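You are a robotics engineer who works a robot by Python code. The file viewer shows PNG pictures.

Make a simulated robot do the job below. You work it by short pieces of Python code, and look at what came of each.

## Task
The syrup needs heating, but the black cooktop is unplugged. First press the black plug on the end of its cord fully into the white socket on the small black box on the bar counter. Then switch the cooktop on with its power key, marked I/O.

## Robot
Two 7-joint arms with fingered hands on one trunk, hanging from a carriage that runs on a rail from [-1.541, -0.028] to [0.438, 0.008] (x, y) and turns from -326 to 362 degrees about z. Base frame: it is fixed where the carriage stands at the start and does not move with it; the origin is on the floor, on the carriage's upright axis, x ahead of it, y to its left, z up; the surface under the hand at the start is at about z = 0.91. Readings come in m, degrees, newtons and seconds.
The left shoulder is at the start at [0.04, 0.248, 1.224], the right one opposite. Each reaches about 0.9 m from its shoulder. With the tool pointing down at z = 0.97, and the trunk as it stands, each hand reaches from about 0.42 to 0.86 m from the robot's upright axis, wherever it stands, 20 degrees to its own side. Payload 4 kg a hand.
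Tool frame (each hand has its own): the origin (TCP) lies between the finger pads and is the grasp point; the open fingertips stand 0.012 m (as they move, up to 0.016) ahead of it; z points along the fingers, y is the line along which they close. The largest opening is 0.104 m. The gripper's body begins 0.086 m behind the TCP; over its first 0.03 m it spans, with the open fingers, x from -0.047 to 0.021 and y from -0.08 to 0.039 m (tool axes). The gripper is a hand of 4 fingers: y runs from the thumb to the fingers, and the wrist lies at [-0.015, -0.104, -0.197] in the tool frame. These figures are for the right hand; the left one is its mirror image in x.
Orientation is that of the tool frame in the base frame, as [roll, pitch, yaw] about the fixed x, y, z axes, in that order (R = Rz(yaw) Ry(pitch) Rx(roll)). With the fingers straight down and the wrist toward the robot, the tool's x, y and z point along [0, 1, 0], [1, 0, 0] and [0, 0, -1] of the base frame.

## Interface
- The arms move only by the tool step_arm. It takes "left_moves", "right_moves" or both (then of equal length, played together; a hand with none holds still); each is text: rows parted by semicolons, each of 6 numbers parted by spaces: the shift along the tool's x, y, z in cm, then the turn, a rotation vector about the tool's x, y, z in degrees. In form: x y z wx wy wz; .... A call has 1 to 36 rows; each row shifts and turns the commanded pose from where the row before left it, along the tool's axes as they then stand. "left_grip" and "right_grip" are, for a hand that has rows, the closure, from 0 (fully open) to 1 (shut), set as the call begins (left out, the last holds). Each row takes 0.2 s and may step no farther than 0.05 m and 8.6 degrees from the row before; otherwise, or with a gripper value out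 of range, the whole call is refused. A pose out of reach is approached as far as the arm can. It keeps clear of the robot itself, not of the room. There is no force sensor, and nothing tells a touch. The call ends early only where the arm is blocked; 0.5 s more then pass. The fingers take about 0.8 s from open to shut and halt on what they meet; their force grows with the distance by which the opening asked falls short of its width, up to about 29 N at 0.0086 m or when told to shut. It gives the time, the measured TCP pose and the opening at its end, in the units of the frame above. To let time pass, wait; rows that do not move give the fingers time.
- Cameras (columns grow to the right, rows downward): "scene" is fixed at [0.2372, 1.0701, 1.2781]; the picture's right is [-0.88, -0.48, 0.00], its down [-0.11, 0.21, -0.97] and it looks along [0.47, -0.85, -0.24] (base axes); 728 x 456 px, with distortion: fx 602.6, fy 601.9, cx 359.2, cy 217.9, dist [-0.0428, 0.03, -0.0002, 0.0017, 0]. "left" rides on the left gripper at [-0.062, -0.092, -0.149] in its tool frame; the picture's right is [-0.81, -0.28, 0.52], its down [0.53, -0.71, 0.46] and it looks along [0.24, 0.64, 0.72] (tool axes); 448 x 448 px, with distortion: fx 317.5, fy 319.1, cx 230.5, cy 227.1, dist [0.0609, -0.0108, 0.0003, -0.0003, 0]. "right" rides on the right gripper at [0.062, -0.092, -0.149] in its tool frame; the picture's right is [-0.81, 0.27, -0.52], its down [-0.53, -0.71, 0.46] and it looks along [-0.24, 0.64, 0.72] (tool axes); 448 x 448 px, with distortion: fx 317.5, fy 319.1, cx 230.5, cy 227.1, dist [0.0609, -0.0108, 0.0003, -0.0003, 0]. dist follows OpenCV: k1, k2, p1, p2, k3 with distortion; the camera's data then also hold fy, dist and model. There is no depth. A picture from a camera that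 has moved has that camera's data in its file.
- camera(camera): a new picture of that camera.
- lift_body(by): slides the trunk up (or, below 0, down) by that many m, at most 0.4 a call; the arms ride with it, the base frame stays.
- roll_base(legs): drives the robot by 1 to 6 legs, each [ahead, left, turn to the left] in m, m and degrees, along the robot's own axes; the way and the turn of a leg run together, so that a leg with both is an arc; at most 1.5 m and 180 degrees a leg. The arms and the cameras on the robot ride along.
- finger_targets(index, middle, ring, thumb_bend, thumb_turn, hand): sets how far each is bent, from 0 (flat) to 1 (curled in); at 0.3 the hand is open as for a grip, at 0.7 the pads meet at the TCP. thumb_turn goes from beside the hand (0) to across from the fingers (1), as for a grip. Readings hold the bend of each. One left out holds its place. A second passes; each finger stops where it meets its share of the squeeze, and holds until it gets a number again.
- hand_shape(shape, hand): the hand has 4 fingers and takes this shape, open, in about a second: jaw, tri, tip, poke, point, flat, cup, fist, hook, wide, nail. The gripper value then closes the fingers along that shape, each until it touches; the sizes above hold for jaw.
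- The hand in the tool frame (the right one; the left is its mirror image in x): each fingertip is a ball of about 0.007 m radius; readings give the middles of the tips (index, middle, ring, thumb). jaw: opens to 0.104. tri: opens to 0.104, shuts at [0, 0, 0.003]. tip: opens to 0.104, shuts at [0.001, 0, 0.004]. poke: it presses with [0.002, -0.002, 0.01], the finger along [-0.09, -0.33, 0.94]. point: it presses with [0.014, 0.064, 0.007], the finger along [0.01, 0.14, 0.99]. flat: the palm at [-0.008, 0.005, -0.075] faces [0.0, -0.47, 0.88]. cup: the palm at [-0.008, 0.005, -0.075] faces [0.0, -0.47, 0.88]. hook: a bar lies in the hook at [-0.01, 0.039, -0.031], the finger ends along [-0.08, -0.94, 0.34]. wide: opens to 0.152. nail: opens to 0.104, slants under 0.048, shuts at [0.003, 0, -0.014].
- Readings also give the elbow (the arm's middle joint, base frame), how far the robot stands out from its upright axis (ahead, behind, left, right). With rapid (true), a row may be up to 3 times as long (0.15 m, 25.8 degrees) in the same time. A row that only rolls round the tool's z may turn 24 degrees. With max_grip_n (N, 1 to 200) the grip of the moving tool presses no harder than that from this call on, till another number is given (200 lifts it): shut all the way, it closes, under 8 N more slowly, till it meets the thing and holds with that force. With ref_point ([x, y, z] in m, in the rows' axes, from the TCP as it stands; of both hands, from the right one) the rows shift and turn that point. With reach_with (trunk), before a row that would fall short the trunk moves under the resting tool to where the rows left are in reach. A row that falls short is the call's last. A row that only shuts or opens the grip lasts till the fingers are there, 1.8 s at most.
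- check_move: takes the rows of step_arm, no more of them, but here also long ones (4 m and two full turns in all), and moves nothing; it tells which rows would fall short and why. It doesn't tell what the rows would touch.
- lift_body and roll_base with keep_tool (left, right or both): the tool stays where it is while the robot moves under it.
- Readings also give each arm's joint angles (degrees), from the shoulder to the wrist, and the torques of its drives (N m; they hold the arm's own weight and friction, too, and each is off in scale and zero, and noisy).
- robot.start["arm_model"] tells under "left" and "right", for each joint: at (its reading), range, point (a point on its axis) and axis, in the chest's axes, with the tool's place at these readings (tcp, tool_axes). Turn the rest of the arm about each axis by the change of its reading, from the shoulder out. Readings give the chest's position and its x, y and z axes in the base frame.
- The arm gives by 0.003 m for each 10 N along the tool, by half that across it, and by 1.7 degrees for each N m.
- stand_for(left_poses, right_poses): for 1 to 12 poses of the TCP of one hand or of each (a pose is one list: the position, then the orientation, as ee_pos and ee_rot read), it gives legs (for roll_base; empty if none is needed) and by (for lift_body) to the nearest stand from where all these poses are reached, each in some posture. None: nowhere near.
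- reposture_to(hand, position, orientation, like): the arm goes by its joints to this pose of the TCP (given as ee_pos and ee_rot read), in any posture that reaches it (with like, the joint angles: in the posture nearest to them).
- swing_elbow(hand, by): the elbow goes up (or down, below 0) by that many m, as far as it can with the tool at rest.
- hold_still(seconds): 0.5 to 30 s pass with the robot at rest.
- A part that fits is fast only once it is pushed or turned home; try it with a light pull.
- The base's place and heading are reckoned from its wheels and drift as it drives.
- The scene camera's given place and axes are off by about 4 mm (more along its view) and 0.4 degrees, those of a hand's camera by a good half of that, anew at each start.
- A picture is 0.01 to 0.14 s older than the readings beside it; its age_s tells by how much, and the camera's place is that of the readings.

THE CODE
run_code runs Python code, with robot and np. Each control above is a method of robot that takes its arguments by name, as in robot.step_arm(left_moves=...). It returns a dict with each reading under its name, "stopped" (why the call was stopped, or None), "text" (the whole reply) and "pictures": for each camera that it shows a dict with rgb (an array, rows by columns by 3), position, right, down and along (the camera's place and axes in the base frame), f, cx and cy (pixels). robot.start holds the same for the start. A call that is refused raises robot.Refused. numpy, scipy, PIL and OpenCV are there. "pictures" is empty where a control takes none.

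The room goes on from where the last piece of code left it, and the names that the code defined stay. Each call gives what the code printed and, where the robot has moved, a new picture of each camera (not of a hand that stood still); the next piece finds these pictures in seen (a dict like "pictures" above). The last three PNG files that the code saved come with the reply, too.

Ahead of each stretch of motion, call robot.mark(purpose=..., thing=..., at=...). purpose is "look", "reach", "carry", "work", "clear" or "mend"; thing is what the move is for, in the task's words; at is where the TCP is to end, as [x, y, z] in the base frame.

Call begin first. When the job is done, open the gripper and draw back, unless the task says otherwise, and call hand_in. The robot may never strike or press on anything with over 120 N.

Request:
begin()

```text
The code runs in /workdir/runs/start0.
time_s: 0.0
left_ee_pos: [0.3401, 0.376, 1.1536]
left_ee_rot: [180.0, 0.1, 90.0]
left_opening: 0.1036
left_shape: jaw
left_bend: [0.3, 0.3, 0.3, 0.3, 0.97]
left_fingertips: [[-0.0059, 0.0583, 0.0029], [0.0112, 0.0593, 0.0032], [0.0282, 0.0607, -0.0003], [-0.0003, -0.0589, 0.0017]]
left_joint angles: [66.4, 119.4, -43.1, 143.1, 98.2, -64.0, 33.5]
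left_joint torques: [1.18, 4.38, 6.54, -3.54, -0.34, 0.6, 0.06]
left_elbow: [-0.0804, 0.5434, 1.3033]
right_ee_pos: [0.5184, 0.0065, 1.1741]
right_ee_rot: [-179.9, 0.0, 90.0]
right_opening: 0.1036
right_shape: jaw
right_bend: [0.3, 0.3, 0.3, 0.3, 0.97]
right_fingertips: [[0.0071, 0.0575, 0.0027], [-0.0113, 0.0586, 0.0041], [-0.028, 0.0583, 0.0002], [0.0003, -0.0591, 0.0019]]
right_joint angles: [109.2, 23.4, -87.7, 103.2, -106.9, 89.1, -100.4]
right_joint torques: [16.57, -0.42, 8.2, -2.39, -0.65, -0.04, -0.06]
right_elbow: [0.3316, -0.3464, 1.33]
trunk travel left (down, up): [-0.426, 0.337]
robot x, y, heading: [-0.0014, 0.0011, 0.2]
stands out: [0.595, 0.156, 0.621, 0.408]
chest position: [0.0003, 0.0002, 1.2247]
chest axes: [[1.0, 0.0, 0.0], [0.0, 1.0, 0.0], [0.0, 0.0, 1.0]]
at 0 s; pictures: scene, right, left
```

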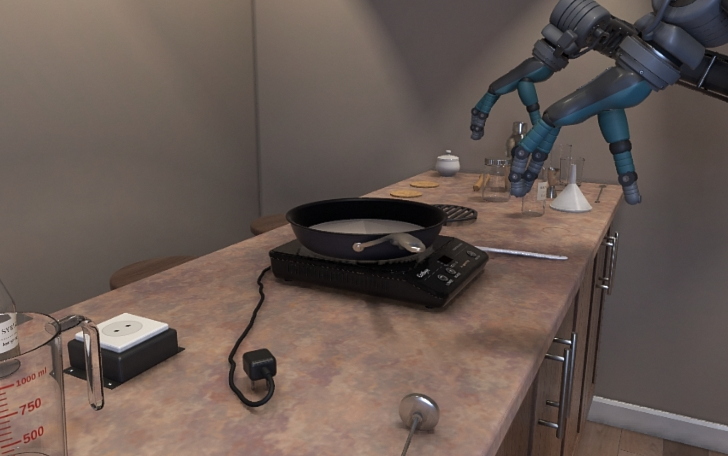

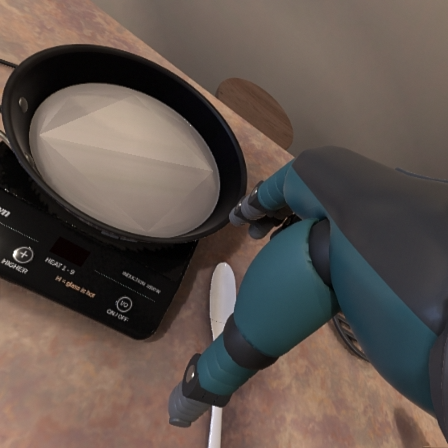

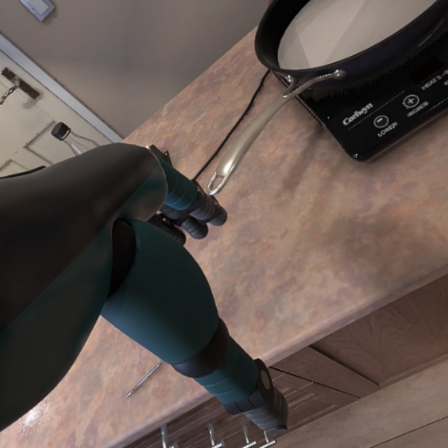

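```python
import numpy as np, cv2
from PIL import Image
from scipy.spatial.transform import Rotation as Rot
S=robot.start
print(S.keys())
for k,v in S['pictures'].items():
    print(k,{a:(b if a!='rgb' else b.shape) for a,b in v.items()})
print(S['arm_model'])
def crop(p,box,s,name):
    im=Image.fromarray(p['rgb']).crop(box)
    im=im.resize((im.width*s,im.height*s),Image.LANCZOS); im.save(name)
P0=S['pictures']
crop(P0['scene'],(40,280,320,430),5,'a.png')
crop(P0['scene'],(200,310,310,420),9,'b.png')
crop(P0['scene'],(55,295,195,400),9,'c.png')
```

```text
dict_keys(['stopped', 'text', 'time_s', 'left_ee_pos', 'left_ee_rot', 'left_opening', 'left_shape', 'left_bend', 'left_fingertips', 'left_joint angles', 'left_joint torques', 'left_elbow', 'right_ee_pos', 'right_ee_rot', 'right_opening', 'right_shape', 'right_bend', 'right_fingertips', 'right_joint angles', 'right_joint torques', 'right_elbow', 'trunk travel left (down, up)', 'robot x, y, heading', 'stands out', 'chest position', 'chest axes', 'pictures', 'arm_model'])
scene {'position': array([0.2372, 1.0701, 1.2781]), 'right': array([-0.8778, -0.4791,  0.    ]), 'down': array([-0.1142,  0.2092, -0.9712]), 'along': array([ 0.4653, -0.8525, -0.2383]), 'f': 602.6, 'cx': 359.2, 'cy': 217.9, 'fy': 601.9, 'dist': array([-0.0428,  0.03  , -0.0002,  0.0017,  0.    ]), 'model': 'radial', 'age_s': 0.083, 'rgb': (456, 728, 3)}
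right {'position': array([0.4255, 0.0681, 1.3218]), 'right': array([ 0.2772, -0.8103,  0.5163]), 'down': array([-0.7144, -0.5332, -0.4531]), 'along': array([ 0.6424, -0.2433, -0.7267]), 'f': 317.5, 'cx': 230.5, 'cy': 227.1, 'fy': 319.1, 'dist': array([ 0.0609, -0.0108,  0.0003, -0.0003,  0.    ]), 'model': 'radial', 'age_s': 0.089, 'rgb': (448, 448, 3)}
left {'position': array([0.2482, 0.3143, 1.3021]), 'right': array([-0.2757, -0.8098, -0.5179]), 'down': array([-0.7143,  0.5331, -0.4534]), 'along': array([ 0.6432,  0.2449, -0.7255]), 'f': 317.5, 'cx': 230.5, 'cy': 227.1, 'fy': 319.1, 'dist': array([ 0.0609, -0.0108,  0.0003, -0.0003,  0.    ]), 'model': 'radial', 'age_s': 0.091, 'rgb': (448, 448, 3)}
{'left': {'at': [66.38, 119.35, -43.07, 143.14, 98.18, -64.02, 33.52], 'range': [[-66.0, 170.0], [-23.0, 147.0], [-147.0, 147.0], [2.0, 144.0], [-164.0, 164.0], [-115.0, 115.0], [-172.0, 172.0]], 'point': [[0.04, 0.1765, 0.0], [0.04, 0.2483, 0.0], [-0.0037, 0.3331, 0.0191], [-0.08, 0.5414, 0.077], [0.0294, 0.5099, 0.1026], [0.2354, 0.3912, 0.1268], [0.2685, 0.3912, 0.0829]], 'axis': [[0.0, -1.0, 0.0], [0.4007, 0.0, 0.9162], [0.4491, -0.8716, -0.1964], [0.3097, 0.3581, -0.8808], [-0.8621, 0.4965, -0.1013], [-0.4411, -0.8337, -0.3324], [-0.6018, 0.0, 0.7986]], 'slides': [False, False, False, False, False, False, False], 'tcp': [0.3399, 0.3762, -0.0704], 'tool_axes': [[0.0, 1.0, 0.0], [1.0, 0.0, 0.0], [0.0, 0.0, -1.0]]}, 'right': {'at': [109.18, 23.4, -87.68, 103.18, -106.94, 89.06, -100.37], 'range': [[-66.0, 170.0], [-23.0, 147.0], [-147.0, 147.0], [2.0, 144.0], [-164.0, 164.0], [-115.0, 115.0], [-172.0, 172.0]], 'point': [[0.04, -0.1765, 0.0], [0.04, -0.2483, 0.0], [0.1244, -0.2869, 0.0294], [0.3324, -0.3489, 0.103], [0.3782, -0.2437, 0.124], [0.4151, -0.0087, 0.1468], [0.4482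, -0.0087, 0.1029]], 'axis': [[0.0, -1.0, 0.0], [0.3285, 0.0, -0.9445], [0.8668, -0.3971, 0.3015], [-0.3435, -0.0372, 0.9384], [0.1543, 0.9834, 0.0955], [-0.7861, 0.1807, -0.591], [0.6009, 0.0, -0.7993]], 'slides': [False, False, False, False, False, False, False], 'tcp': [0.5193, 0.0063, -0.0505], 'tool_axes': [[0.0005, 1.0, 0.0004], [1.0, -0.0005, -0.0011], [-0.0011, 0.0004, -1.0]]}}
at 0 s; pictures: a.png, b.png, c.png
```

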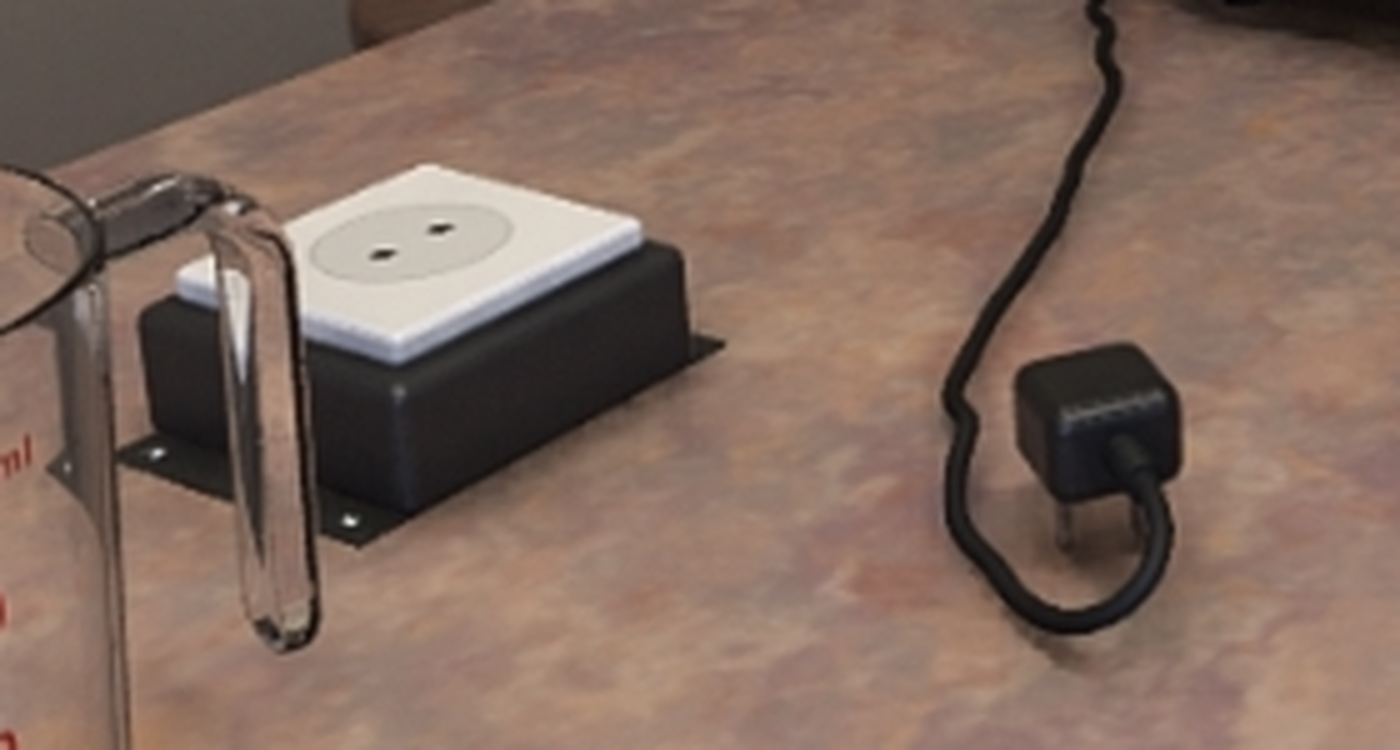

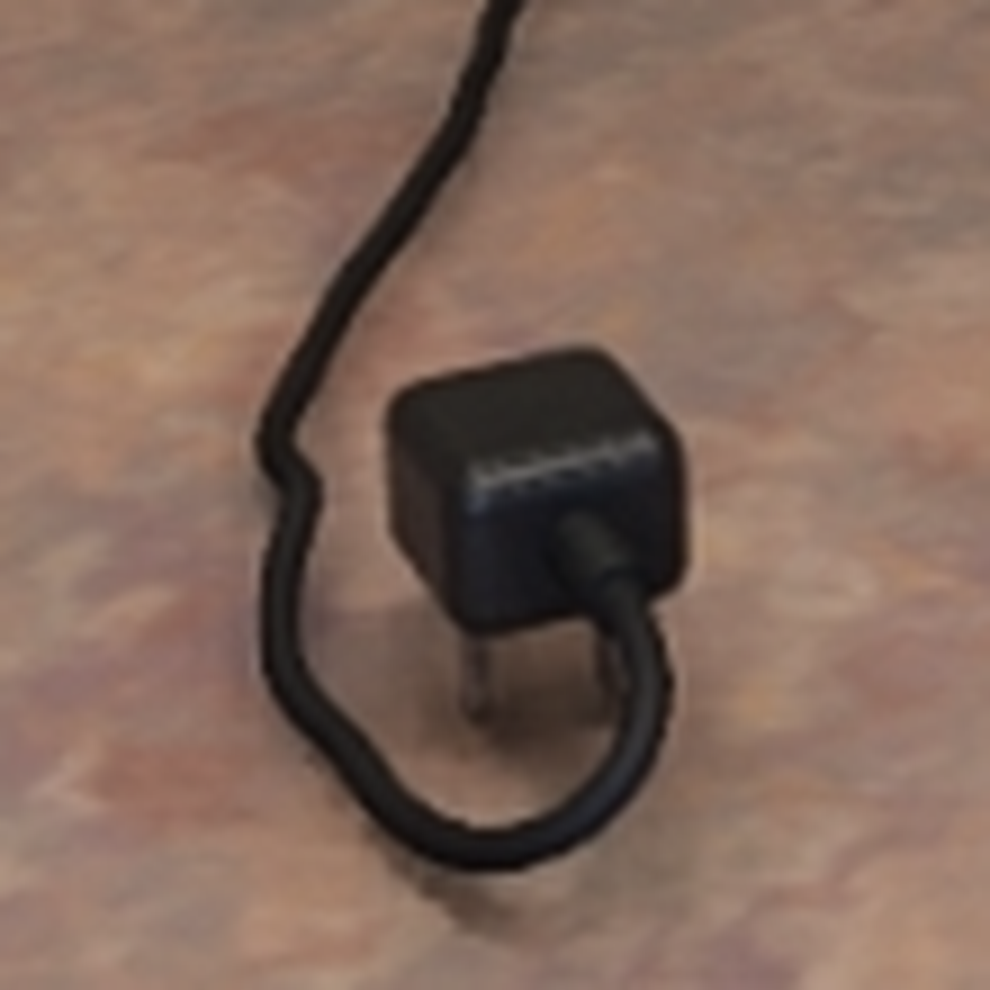

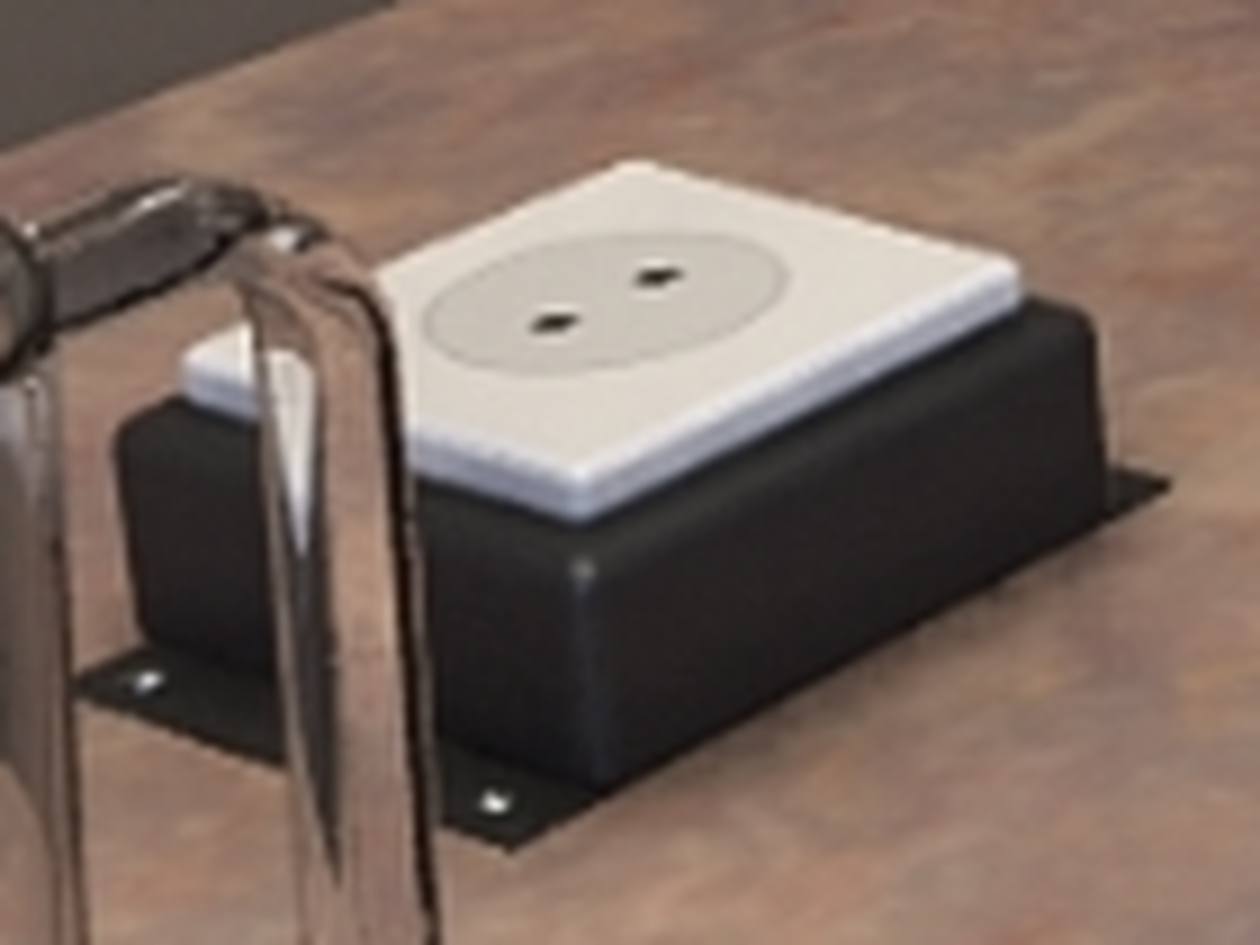

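```python
def K(p): return np.array([[p['f'],0,p['cx']],[0,p['fy'],p['cy']],[0,0,1.]])
def Rc(p): return np.array([p['right'],p['down'],p['along']]).T
def ray(p,uv):
    n=cv2.undistortPoints(np.array([[uv]],float),K(p),np.array(p['dist'])).ravel()
    d=Rc(p)@np.array([n[0],n[1],1.]); return np.array(p['position']),d/np.linalg.norm(d)
def onz(p,uv,z):
    o,d=ray(p,uv); return o+d*(z-o[2])/d[2]
def proj(p,X):
    X=np.atleast_2d(np.array(X,float)); c=(X-p['position'])@Rc(p)
    uv,_=cv2.projectPoints(c,np.zeros(3),np.zeros(3),K(p),np.array(p['dist'])); return uv.reshape(-1,2)
def tri(obs):
    A=np.zeros((3,3));b=np.zeros(3)
    for p,uv in obs:
        o,d=ray(p,uv);M=np.eye(3)-np.outer(d,d);A+=M;b+=M@o
    X=np.linalg.solve(A,b)
    return X,[np.round(proj(p,X)[0]-uv,2) for p,uv in obs]
def px(box,s,xy): return (box[0]+(xy[0]+0.5)/s-0.5, box[1]+(xy[1]+0.5)/s-0.5)
def avg(cam,n=6):
    ps=[robot.camera(camera=cam)['pictures'][cam] for i in range(n)]
    p=dict(ps[-1]); p['rgb']=np.clip(np.mean([q['rgb'].astype(float) for q in ps],0)+.5,0,255).astype(np.uint8); return p
def gcrop(p,box,s,name,g=0.6,marks=None):
    a=(255*(p['rgb']/255.)**g).astype(np.uint8)
    im=Image.fromarray(a).crop(box); im=im.resize((im.width*s,im.height*s),Image.BICUBIC)
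    a=np.array(im)
    if marks is not None:
        for u,v in marks:
            cv2.circle(a,(int(round((u-box[0]+.5)*s-.5)),int(round((v-box[1]+.5)*s-.5))),3,(0,255,0),-1)
    Image.fromarray(a).save(name)
np.set_printoptions(precision=4,suppress=True)
sc0=avg('scene'); l0=avg('left'); r0=avg('right')
bb=(200,310,310,420)
for n,xy in dict(pinL=(478,718),pinR=(610,700)).items(): print(n,onz(sc0,px(bb,9,xy),0.91))
bc=(55,295,195,400)
for n,xy in dict(f1=(510,850),f2=(1172,485),f3=(70,692)).items(): print(n,onz(sc0,px(bc,9,xy),0.91))
for z in (0.945,0.95,0.955,0.96):
  print(z)
  for n,xy in dict(h1=(553,322),h2=(657,276),c1=(580,470),c2=(1020,262),c3=(635,160),c4=(183,355)).items(): print(n,onz(sc0,px(bc,9,xy),z))
gcrop(sc0,(220,335,300,415),12,'a.png',0.5)
gcrop(l0,(0,0,448,448),3,'b.png',0.7)
gcrop(r0,(0,0,448,448),3,'c.png',0.7)
```

```text
pinL [0.6569 0.5659 0.91  ]
pinR [0.6445 0.5536 0.91  ]
f1 [0.8049 0.6482 0.91  ]
f2 [0.8064 0.5247 0.91  ]
f3 [0.8949 0.6493 0.91  ]
0.945
h1 [0.8708 0.5817 0.945 ]
h2 [0.8706 0.5627 0.945 ]
c1 [0.8273 0.6135 0.945 ]
c2 [0.8267 0.5321 0.945 ]
c3 [0.9097 0.5333 0.945 ]
c4 [0.9086 0.6162 0.945 ]
0.95
h1 [0.8613 0.5891 0.95  ]
h2 [0.8611 0.5703 0.95  ]
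c1 [0.8185 0.6203 0.95  ]
c2 [0.8179 0.5402 0.95  ]
c3 [0.8996 0.5414 0.95  ]
c4 [0.8985 0.623  0.95  ]
0.955
h1 [0.8518 0.5964 0.955 ]
h2 [0.8516 0.5779 0.955 ]
c1 [0.8096 0.6272 0.955 ]
c2 [0.809  0.5483 0.955 ]
c3 [0.8895 0.5494 0.955 ]
c4 [0.8884 0.6298 0.955 ]
0.96
h1 [0.8423 0.6037 0.96  ]
h2 [0.8421 0.5855 0.96  ]
c1 [0.8008 0.634  0.96  ]
c2 [0.8002 0.5563 0.96  ]
c3 [0.8794 0.5575 0.96  ]
c4 [0.8783 0.6366 0.96  ]
at 0 s; pictures: a.png, b.png, c.png
```

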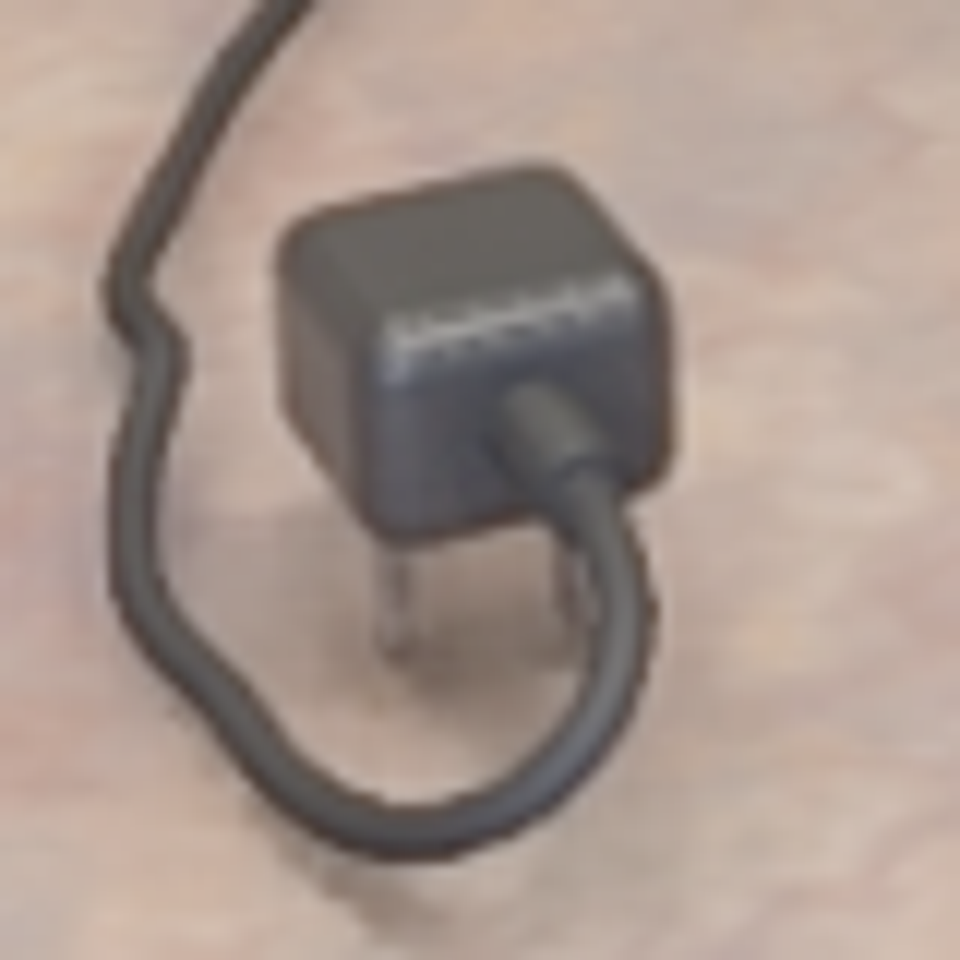

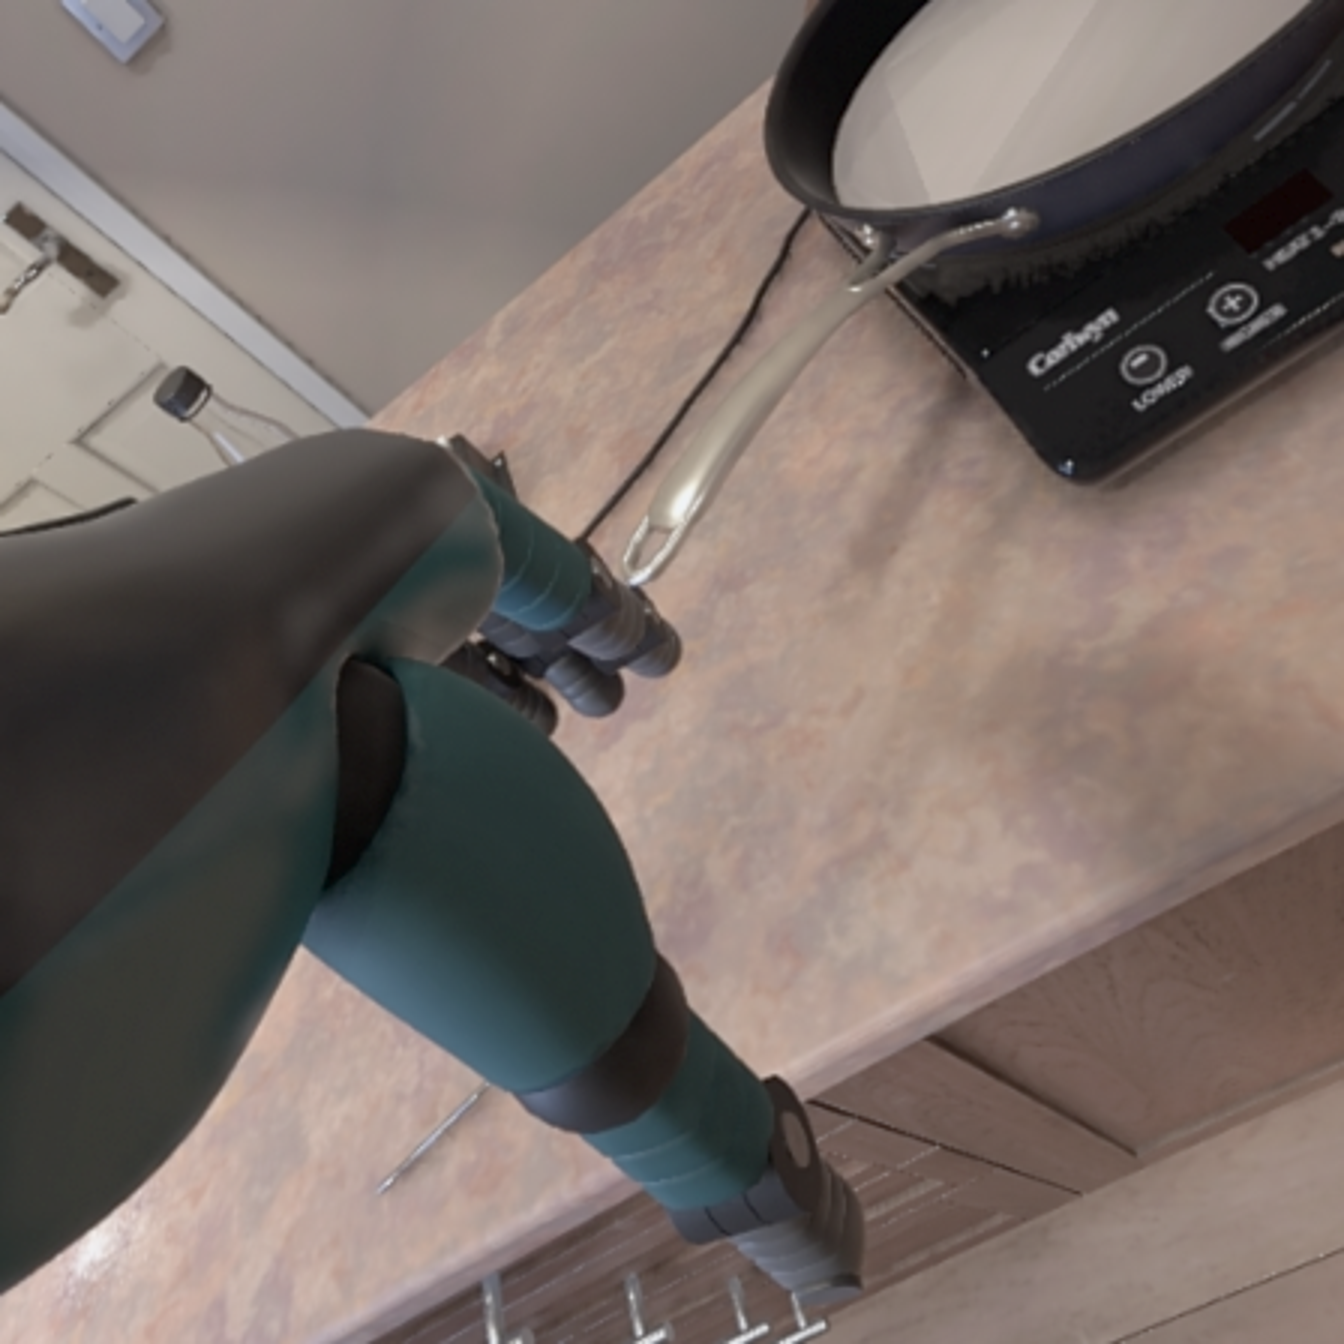

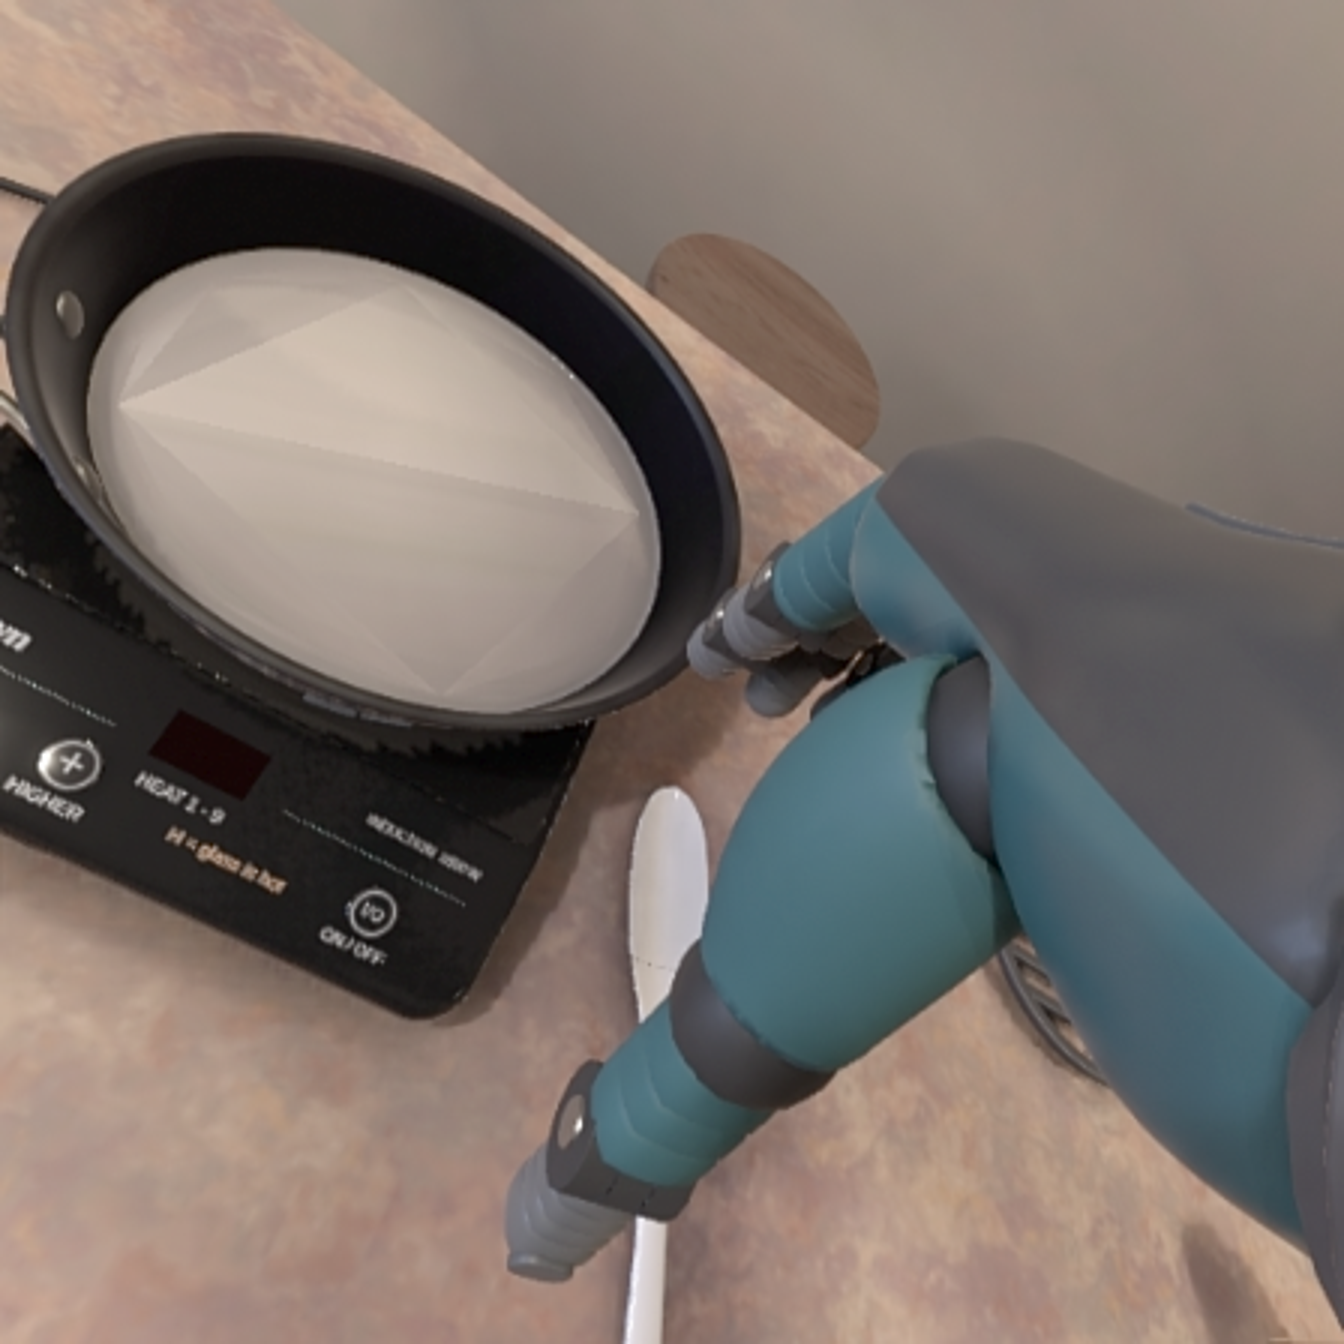

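```python
gcrop(sc0,(330,215,500,315),8,'a.png',0.6)
gcrop(sc0,(0,230,240,456),5,'b.png',0.7)
# top-down rectified view on the counter plane
def ortho(p,x0,x1,y0,y1,z,res=0.001):
    xs=np.arange(x1,x0,-res); ys=np.arange(y1,y0,-res)
    X,Y=np.meshgrid(xs,ys,indexing='ij')
    pts=np.stack([X.ravel(),Y.ravel(),np.full(X.size,z)],1)
    c=(pts-p['position'])@Rc(p); xn=c[:,0]/c[:,2]; yn=c[:,1]/c[:,2]
    k1,k2,p1,p2,k3=p['dist']; r2=xn**2+yn**2; f=1+k1*r2+k2*r2**2
    xd=xn*f+2*p1*xn*yn+p2*(r2+2*xn**2); yd=yn*f+p1*(r2+2*yn**2)+2*p2*xn*yn
    u=(xd*p['f']+p['cx']); v=(yd*p['fy']+p['cy']); bad=(c[:,2]<0.01)|(r2>1.6); u[bad]=-10
    return cv2.remap(p['rgb'],u.reshape(X.shape).astype(np.float32),v.reshape(X.shape).astype(np.float32),cv2.INTER_CUBIC)
o=ortho(sc0,0.3,1.1,-0.3,0.9,0.91)
o=o.copy()
for i in range(0,800,100): cv2.line(o,(0,i),(1200,i),(0,255,0),1); cv2.putText(o,'%.1f'%(1.1-i/1000),(2,i+14),0,0.5,(0,255,0))
for j in range(0,1200,100): cv2.line(o,(j,0),(j,800),(0,255,0),1); cv2.putText(o,'%.1f'%(0.9-j/1000),(j+2,790),0,0.5,(0,255,0))
Image.fromarray(o).save('c.png')
f=(0,0,448,448)
print('plus',tri([(l0,px(f,3,(1233,302))),(r0,px(f,3,(71,763)))]))
print('handle tip',tri([(l0,px(f,3,(635,582))),(sc0,(417,250))]))
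print('probe tip l',onz(l0,px(f,3,(380,1190)),0.912))
```

```text
plus (array([0.5621, 0.1452, 0.9584]), [array([1.19, 0.31]), array([-0.03, -1.36])])
handle tip (array([0.5202, 0.4026, 1.0609]), [array([0.71, 0.94]), array([-0.64, -0.88])])
probe tip l [0.4254 0.698  0.912 ]
at 0 s; pictures: a.png, b.png, c.png
```

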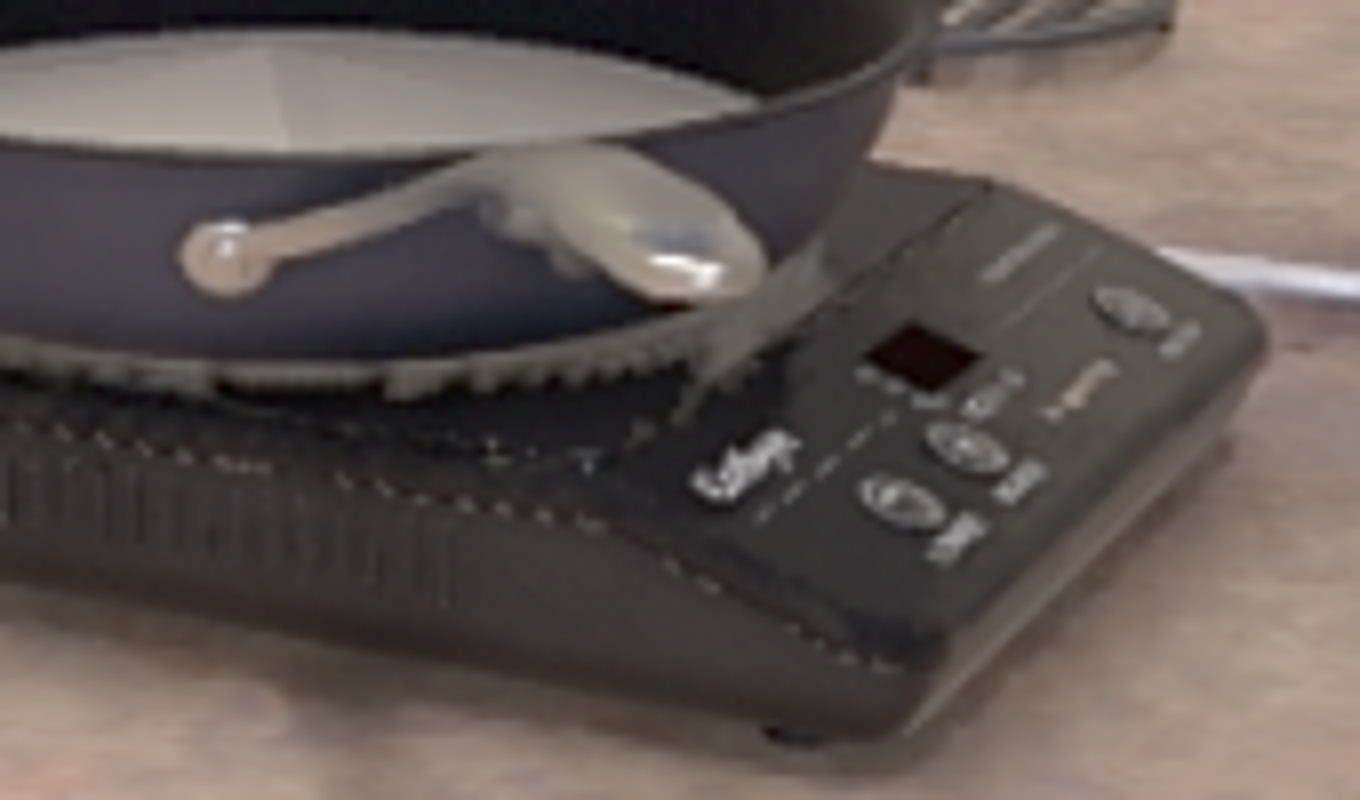

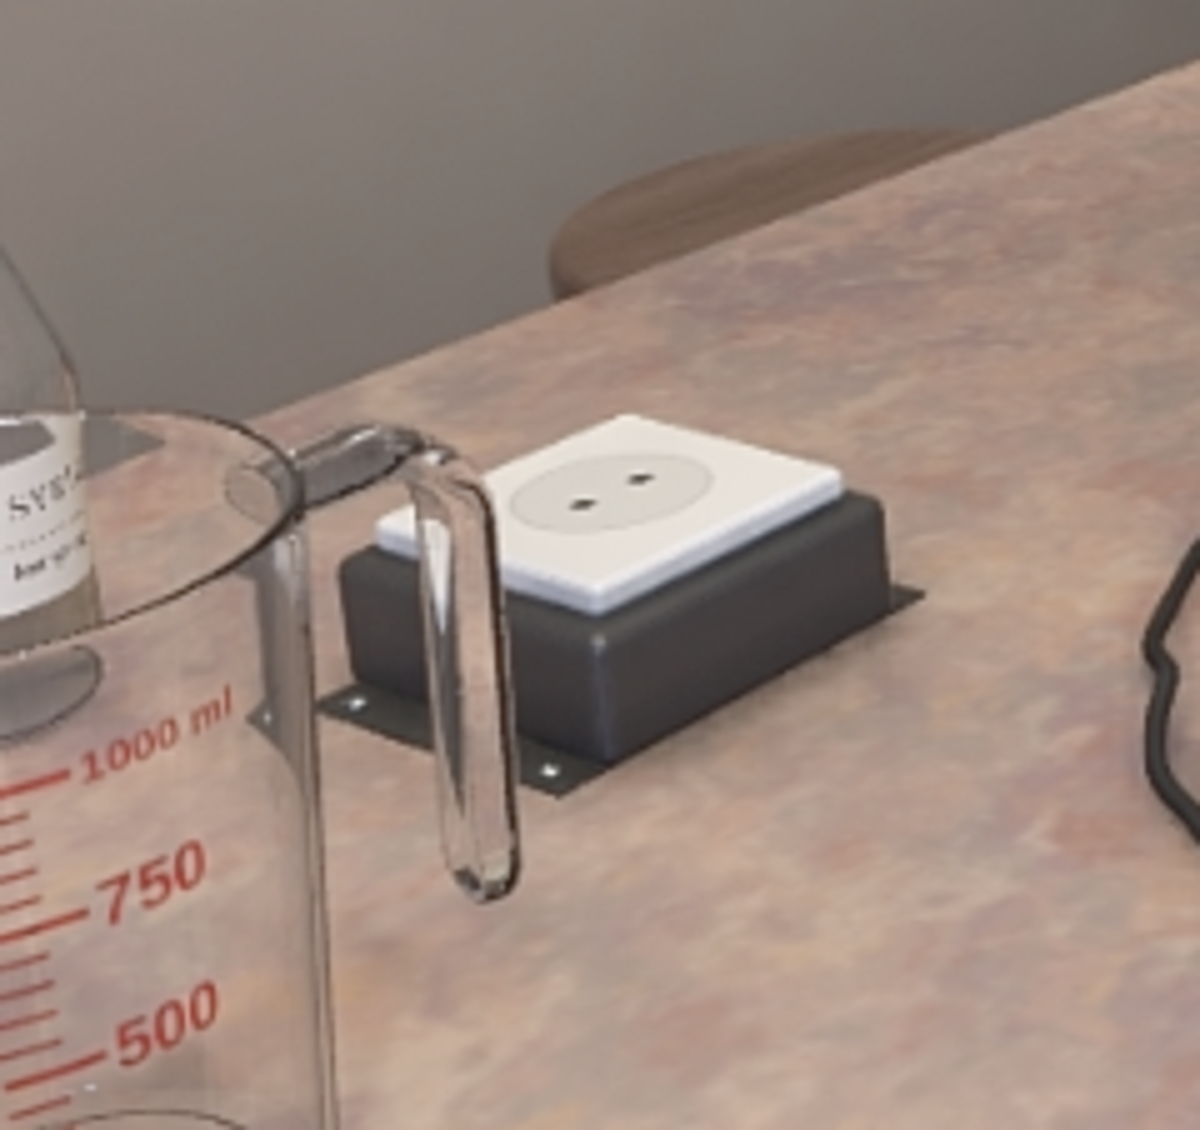

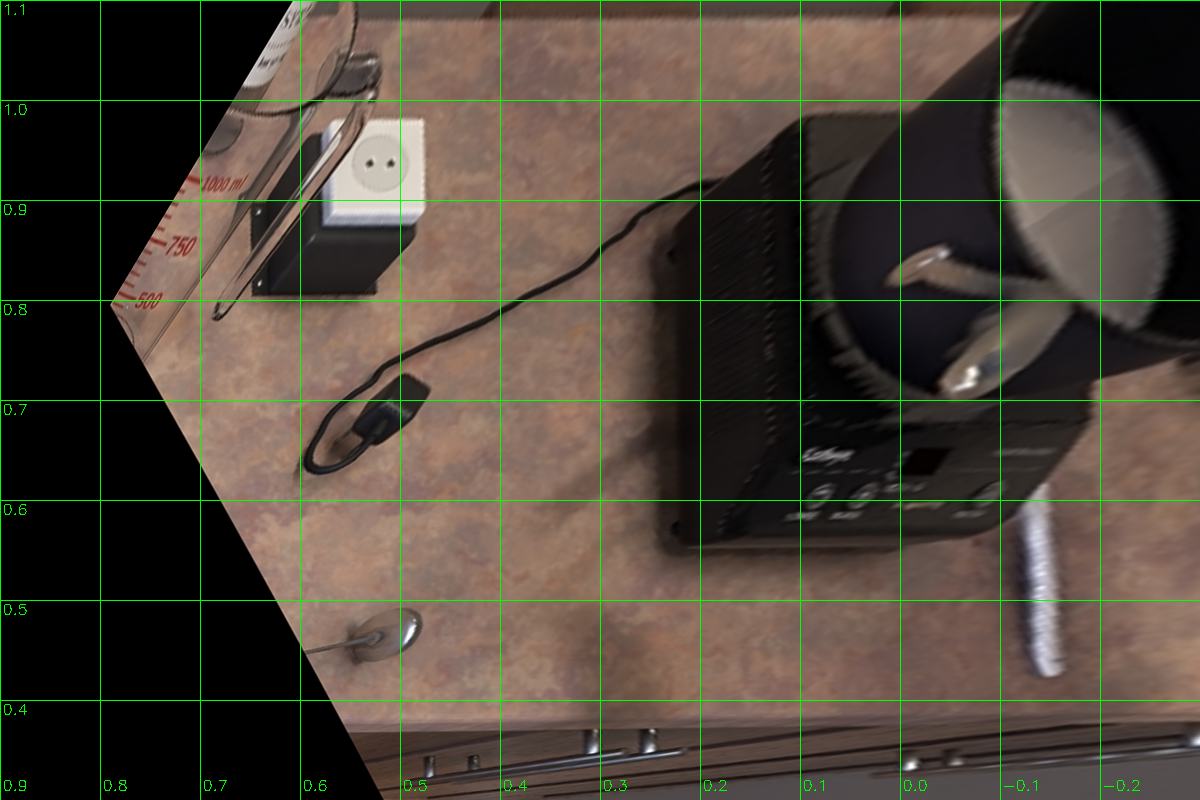

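```python
ba=(330,215,500,315)
print('IO',tri([(sc0,px(ba,8,(1130,308))),(r0,px(f,3,(372,913)))]))
print('plus',tri([(sc0,px(ba,8,(966,446))),(l0,px(f,3,(1233,302))),(r0,px(f,3,(71,763)))]))
print('minus',tri([(sc0,px(ba,8,(901,502))),(l0,px(f,3,(1143,366)))]))
def show(r):
    print({k:v for k,v in r.items() if k not in('pictures','text')})
for poses in ([[0.651,0.56,0.945,180,0,135]],[[0.855,0.586,0.97,180,0,180]],[[0.651,0.56,0.945,180,0,135],[0.855,0.586,0.97,180,0,180],[0.855,0.586,1.05,180,0,180]]):
    r=robot.stand_for(left_poses=poses); print(r['text'])
r=robot.stand_for(left_poses=[[0.651,0.56,0.945,180,0,135],[0.855,0.586,0.97,180,0,180]],right_poses=[[0.56,0.0,0.96,180,0,90]]); print(r['text'])
```

```text
IO (array([0.5674, 0.0308, 0.9478]), [array([0.41, 0.15]), array([ 0.29, -0.69])])
plus (array([0.5659, 0.1451, 0.951 ]), [array([ 0.25, -1.3 ]), array([-0.05,  3.16]), array([ 2.33, -1.33])])
minus (array([0.5675, 0.1835, 0.9493]), [array([-0.78, -0.87]), array([0.82, 1.19])])
legs: [[0.0574, 0.001, 0.0]]
by: 0.0
legs: [[0.3134, 0.0056, 0.0]]
by: 0.0
legs: [[0.3134, 0.0056, 0.0]]
by: 0.0
legs: [[0.2824, 0.0051, 0.0], [0.0, 0.0, -15.0]]
by: 0.0
at 0 s; pictures: scene
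```

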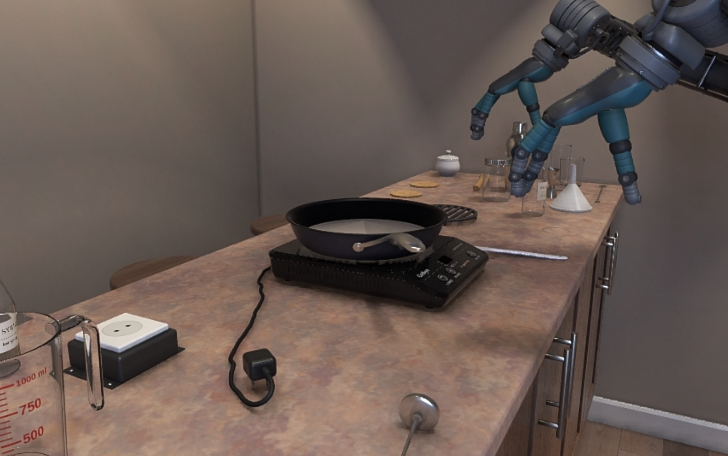

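```python
from scipy.optimize import least_squares
AM=S['arm_model']
def fk(h,q):
    m=AM[h]; T=np.eye(4); pts=[]
    for i in range(7):
        a=np.array(m['axis'][i]);a/=np.linalg.norm(a);p=np.array(m['point'][i])
        pts.append(T[:3,:3]@p+T[:3,3])
        R=Rot.from_rotvec(a*np.radians(q[i]-m['at'][i])).as_matrix()
        D=np.eye(4);D[:3,:3]=R;D[:3,3]=p-R@p;T=T@D
    return T[:3,:3]@np.array(m['tcp'])+T[:3,3], T[:3,:3]@np.array(m['tool_axes']).T, np.array(pts)
def E(r): return Rot.from_euler('xyz',r,degrees=True).as_matrix()
def ik(h,pos,R,base,q0,w=0.0005):
    bx,hd,cz=base; Rb=Rot.from_euler('z',hd,degrees=True).as_matrix(); ob=np.array([bx,bx*0.018,cz])
    pl=Rb.T@(np.array(pos)-ob); Rl=Rb.T@R
    rg=np.array(AM[h]['range'])
    def res(q):
        p,Rr,_=fk(h,q)
        return np.r_[(p-pl)*100,Rot.from_matrix(Rr@Rl.T).as_rotvec()*20,w*(q-q0)]
    s=least_squares(res,np.clip(q0,rg[:,0]+.1,rg[:,1]-.1),bounds=(rg[:,0],rg[:,1]))
    p,Rr,pts=fk(h,s.x)
    return s.x,np.linalg.norm(s.fun[:6]),(Rb@pts.T).T+ob
for base in [(0.25,0,1.224),(0.30,0,1.224),(0.33,0,1.224),(0.3,-15,1.224),(0.3,15,1.224)]:
    q=np.array(S['left_joint angles'])
    print(base)
    for pos,yaw in [([0.62,0.45,1.15],110),([0.651,0.56,1.08],135),([0.651,0.56,0.945],135),([0.75,0.57,1.03],160),([0.855,0.586,0.97],180)]:
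        q,e,pts=ik('left',pos,E([180,0,yaw]),base,q)
        print('  ',np.round(q),round(e,3),'elb',pts[3].round(3),'wr',pts[5].round(3))
```

```text
(0.25, 0, 1.224)
   [ 60. 117. -42. 136.  87. -69.  49.] 0.0 elb [0.188 0.55  1.309] wr [0.517 0.428 1.347]
   [ 52. 113. -51. 124.  69. -68.  69.] 0.0 elb [0.221 0.561 1.303] wr [0.566 0.497 1.277]
   [ 45. 107. -66. 123.  49. -56.  84.] 0.0 elb [0.251 0.571 1.281] wr [0.566 0.497 1.142]
   [ 61.  82. -57. 103.  50. -94.  88.] 0.0 elb [0.361 0.57  1.203] wr [0.7   0.477 1.227]
   [ 68.  55. -63.  67.  38. -97.  95.] 0.0 elb [0.488 0.503 1.159] wr [0.84  0.482 1.167]
(0.3, 0, 1.224)
   [ 67. 129. -47. 142.  93. -65.  45.] 0.0 elb [0.177 0.52  1.317] wr [0.517 0.428 1.347]
   [ 58. 123. -58. 131.  71. -64.  68.] 0.0 elb [0.219 0.541 1.319] wr [0.566 0.497 1.277]
   [ 53. 115. -77. 130.  46. -53.  85.] 0.0 elb [0.256 0.56  1.297] wr [0.566 0.497 1.142]
   [ 64.  92. -64. 113.  54. -91.  92.] 0.0 elb [0.362 0.579 1.228] wr [0.7   0.477 1.227]
   [ 67.  66. -68.  82.  45. -98. 101.] 0.0 elb [0.492 0.538 1.173] wr [0.84  0.482 1.167]
(0.33, 0, 1.224)
   [ 74. 133. -51. 144.  97. -67.  40.] 0.653 elb [0.182 0.509 1.299] wr [0.523 0.435 1.351]
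   [ 66. 127. -65. 135.  71. -65.  65.] 0.0 elb [0.216 0.529 1.307] wr [0.566 0.497 1.277]
   [ 62. 120. -86. 134.  45. -53.  82.] 0.0 elb [0.25 0.55 1.29] wr [0.566 0.497 1.142]
   [ 72.  97. -72. 119.  55. -90.  93.] 0.0 elb [0.363 0.58  1.236] wr [0.7   0.477 1.227]
   [ 71.  72. -75.  89.  49. -97. 105.] 0.0 elb [0.495 0.553 1.19 ] wr [0.84  0.482 1.167]
(0.3, -15, 1.224)
   [ 97. 147. -63. 144.  94. -82.  32.] 0.846 elb [0.206 0.494 1.207] wr [0.523 0.438 1.352]
   [ 93. 145. -81. 136.  67. -76.  52.] 0.0 elb [0.219 0.504 1.216] wr [0.566 0.497 1.277]
   [  96.  145. -107.  134.   45.  -62.   60.] 0.0 elb [0.217 0.5   1.189] wr [0.566 0.497 1.142]
   [102. 119. -97. 122.  50. -93.  85.] 0.0 elb [0.358 0.556 1.193] wr [0.7   0.477 1.227]
   [  97.   94. -105.   94.   54.  -93.  108.] 0.0 elb [0.497 0.547 1.217] wr [0.84  0.482 1.167]
(0.3, 15, 1.224)
   [ 20. 115.  -5. 134.  90. -59.  51.] 0.0 elb [0.181 0.535 1.363] wr [0.517 0.428 1.347]
   [  0. 114.  -3. 122.  73. -60.  73.] 0.0 elb [0.227 0.549 1.357] wr [0.566 0.497 1.277]
   [-24. 108.   2. 121.  51. -53.  88.] 0.0 elb [0.263 0.571 1.305] wr [0.566 0.497 1.142]
   [-42. 133.  24. 101.  78. -64. 102.] 0.0 elb [0.385 0.52  1.379] wr [0.7   0.477 1.227]
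   [-66. 147.  36.  70.  86. -67. 111.] 1.864 elb [0.491 0.481 1.316] wr [0.814 0.485 1.173]
at 0 s; pictures: none, as the robot has not moved
```

```python
for base in [(0.21,0,1.224),(0.21,-8,1.224),(0.23,-5,1.224)]:
    q=np.array(S['left_joint angles'])
    print(base)
    for pos,yaw in [([0.6,0.45,1.15],110),([0.651,0.56,1.08],135),([0.651,0.56,0.945],135),([0.75,0.57,1.03],160),([0.855,0.586,1.01],180),([0.855,0.586,0.97],180)]:
        q,e,pts=ik('left',pos,E([180,0,yaw]),base,q)
        print('  ',np.round(q),round(e,3),'elb',pts[3].round(3),'wr',pts[5].round(3))
    q,e,pts=ik('right',[0.567,0.03,0.96],E([180,0,90]),base,np.array(S['right_joint angles']));print('  R',np.round(q),round(e,3),'elb',pts[3].round(3),'wr',pts[5].round(3))
from scipy.ndimage import map_coordinates
def gray(p): return p['rgb'].astype(float)@np.array([.5,.35,.15])
def edge_pts(p,c,angs,r0,r1,sign=1):
    g=gray(p); out=[]
    for a in angs:
        d=np.array([np.cos(np.radians(a)),np.sin(np.radians(a))]); rs=np.arange(r0,r1,0.1)
        pts=np.array(c)+rs[:,None]*d
        v=map_coordinates(g,[pts[:,1],pts[:,0]],order=3)
        gr=sign*np.convolve(np.gradient(v),np.ones(9)/9,'same'); i=np.argmax(gr[5:-5])+5; out.append(pts[i])
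    return np.array(out)
angs=[a for a in range(0,360,6) if not(38<a<82) and not (102<a<116)]
ep0=edge_pts(sc0,(259.5,364),angs,10,22)
gcrop(sc0,(220,335,300,415),12,'a.png',0.6,ep0)
```

```text
(0.21, 0, 1.224)
   [ 58. 112. -41. 133.  84. -71.  50.] 0.0 elb [0.173 0.56  1.299] wr [0.497 0.428 1.347]
   [ 50. 104. -47. 118.  66. -73.  68.] 0.0 elb [0.222 0.573 1.275] wr [0.566 0.497 1.277]
   [ 42. 100. -59. 117.  50. -60.  81.] 0.0 elb [0.242 0.576 1.256] wr [0.566 0.497 1.142]
   [ 61.  74. -55.  95.  46. -95.  84.] 0.0 elb [0.359 0.557 1.184] wr [0.7   0.477 1.227]
   [ 75.  46. -61.  53.  34. -97.  88.] 0.0 elb [0.489 0.468 1.174] wr [0.84  0.482 1.207]
   [ 71.  46. -62.  52.  34. -94.  90.] 0.0 elb [0.488 0.465 1.159] wr [0.84  0.482 1.167]
  R [  92.   18. -104.  130. -130.   94.  -65.] 0.0 elb [ 0.568 -0.314  1.23 ] wr [0.463 0.015 1.157]
(0.21, -8, 1.224)
   [ 65. 130. -50. 137.  90. -65.  47.] 0.0 elb [0.159 0.529 1.323] wr [0.497 0.428 1.347]
   [ 56. 120. -58. 122.  70. -65.  69.] 0.0 elb [0.22  0.55  1.316] wr [0.566 0.497 1.277]
   [ 51. 113. -75. 121.  50. -53.  85.] 0.0 elb [0.255 0.561 1.295] wr [0.566 0.497 1.142]
   [ 63.  90. -62. 101.  53. -90.  89.] 0.0 elb [0.358 0.562 1.225] wr [0.7   0.477 1.227]
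   [ 73.  63. -66.  65.  42. -98.  93.] 0.0 elb [0.488 0.495 1.185] wr [0.84  0.482 1.207]
   [ 69.  63. -67.  64.  43. -94.  96.] 0.0 elb [0.487 0.494 1.173] wr [0.84  0.482 1.167]
  R [  92.   11. -103.  125. -130.   90.  -70.] 0.0 elb [ 0.532 -0.323  1.231] wr [0.463 0.015 1.157]
(0.23, -5, 1.224)
   [ 65. 128. -48. 138.  90. -65.  47.] 0.0 elb [0.16  0.53  1.321] wr [0.497 0.428 1.347]
   [ 55. 118. -57. 124.  70. -66.  69.] 0.0 elb [0.22  0.553 1.313] wr [0.566 0.497 1.277]
   [ 49. 112. -73. 123.  49. -54.  85.] 0.0 elb [0.254 0.565 1.292] wr [0.566 0.497 1.142]
   [ 62.  88. -61. 103.  52. -91.  89.] 0.0 elb [0.359 0.567 1.22 ] wr [0.7   0.477 1.227]
   [ 72.  62. -65.  68.  42. -99.  94.] 0.0 elb [0.489 0.504 1.181] wr [0.84  0.482 1.207]
   [ 68.  61. -66.  67.  42. -96.  96.] 0.0 elb [0.488 0.502 1.169] wr [0.84  0.482 1.167]
  R [  92.   12. -103.  130. -130.   94.  -65.] 0.0 elb [ 0.567 -0.314  1.23 ] wr [0.463 0.015 1.157]
at 0 s; pictures: a.png
```

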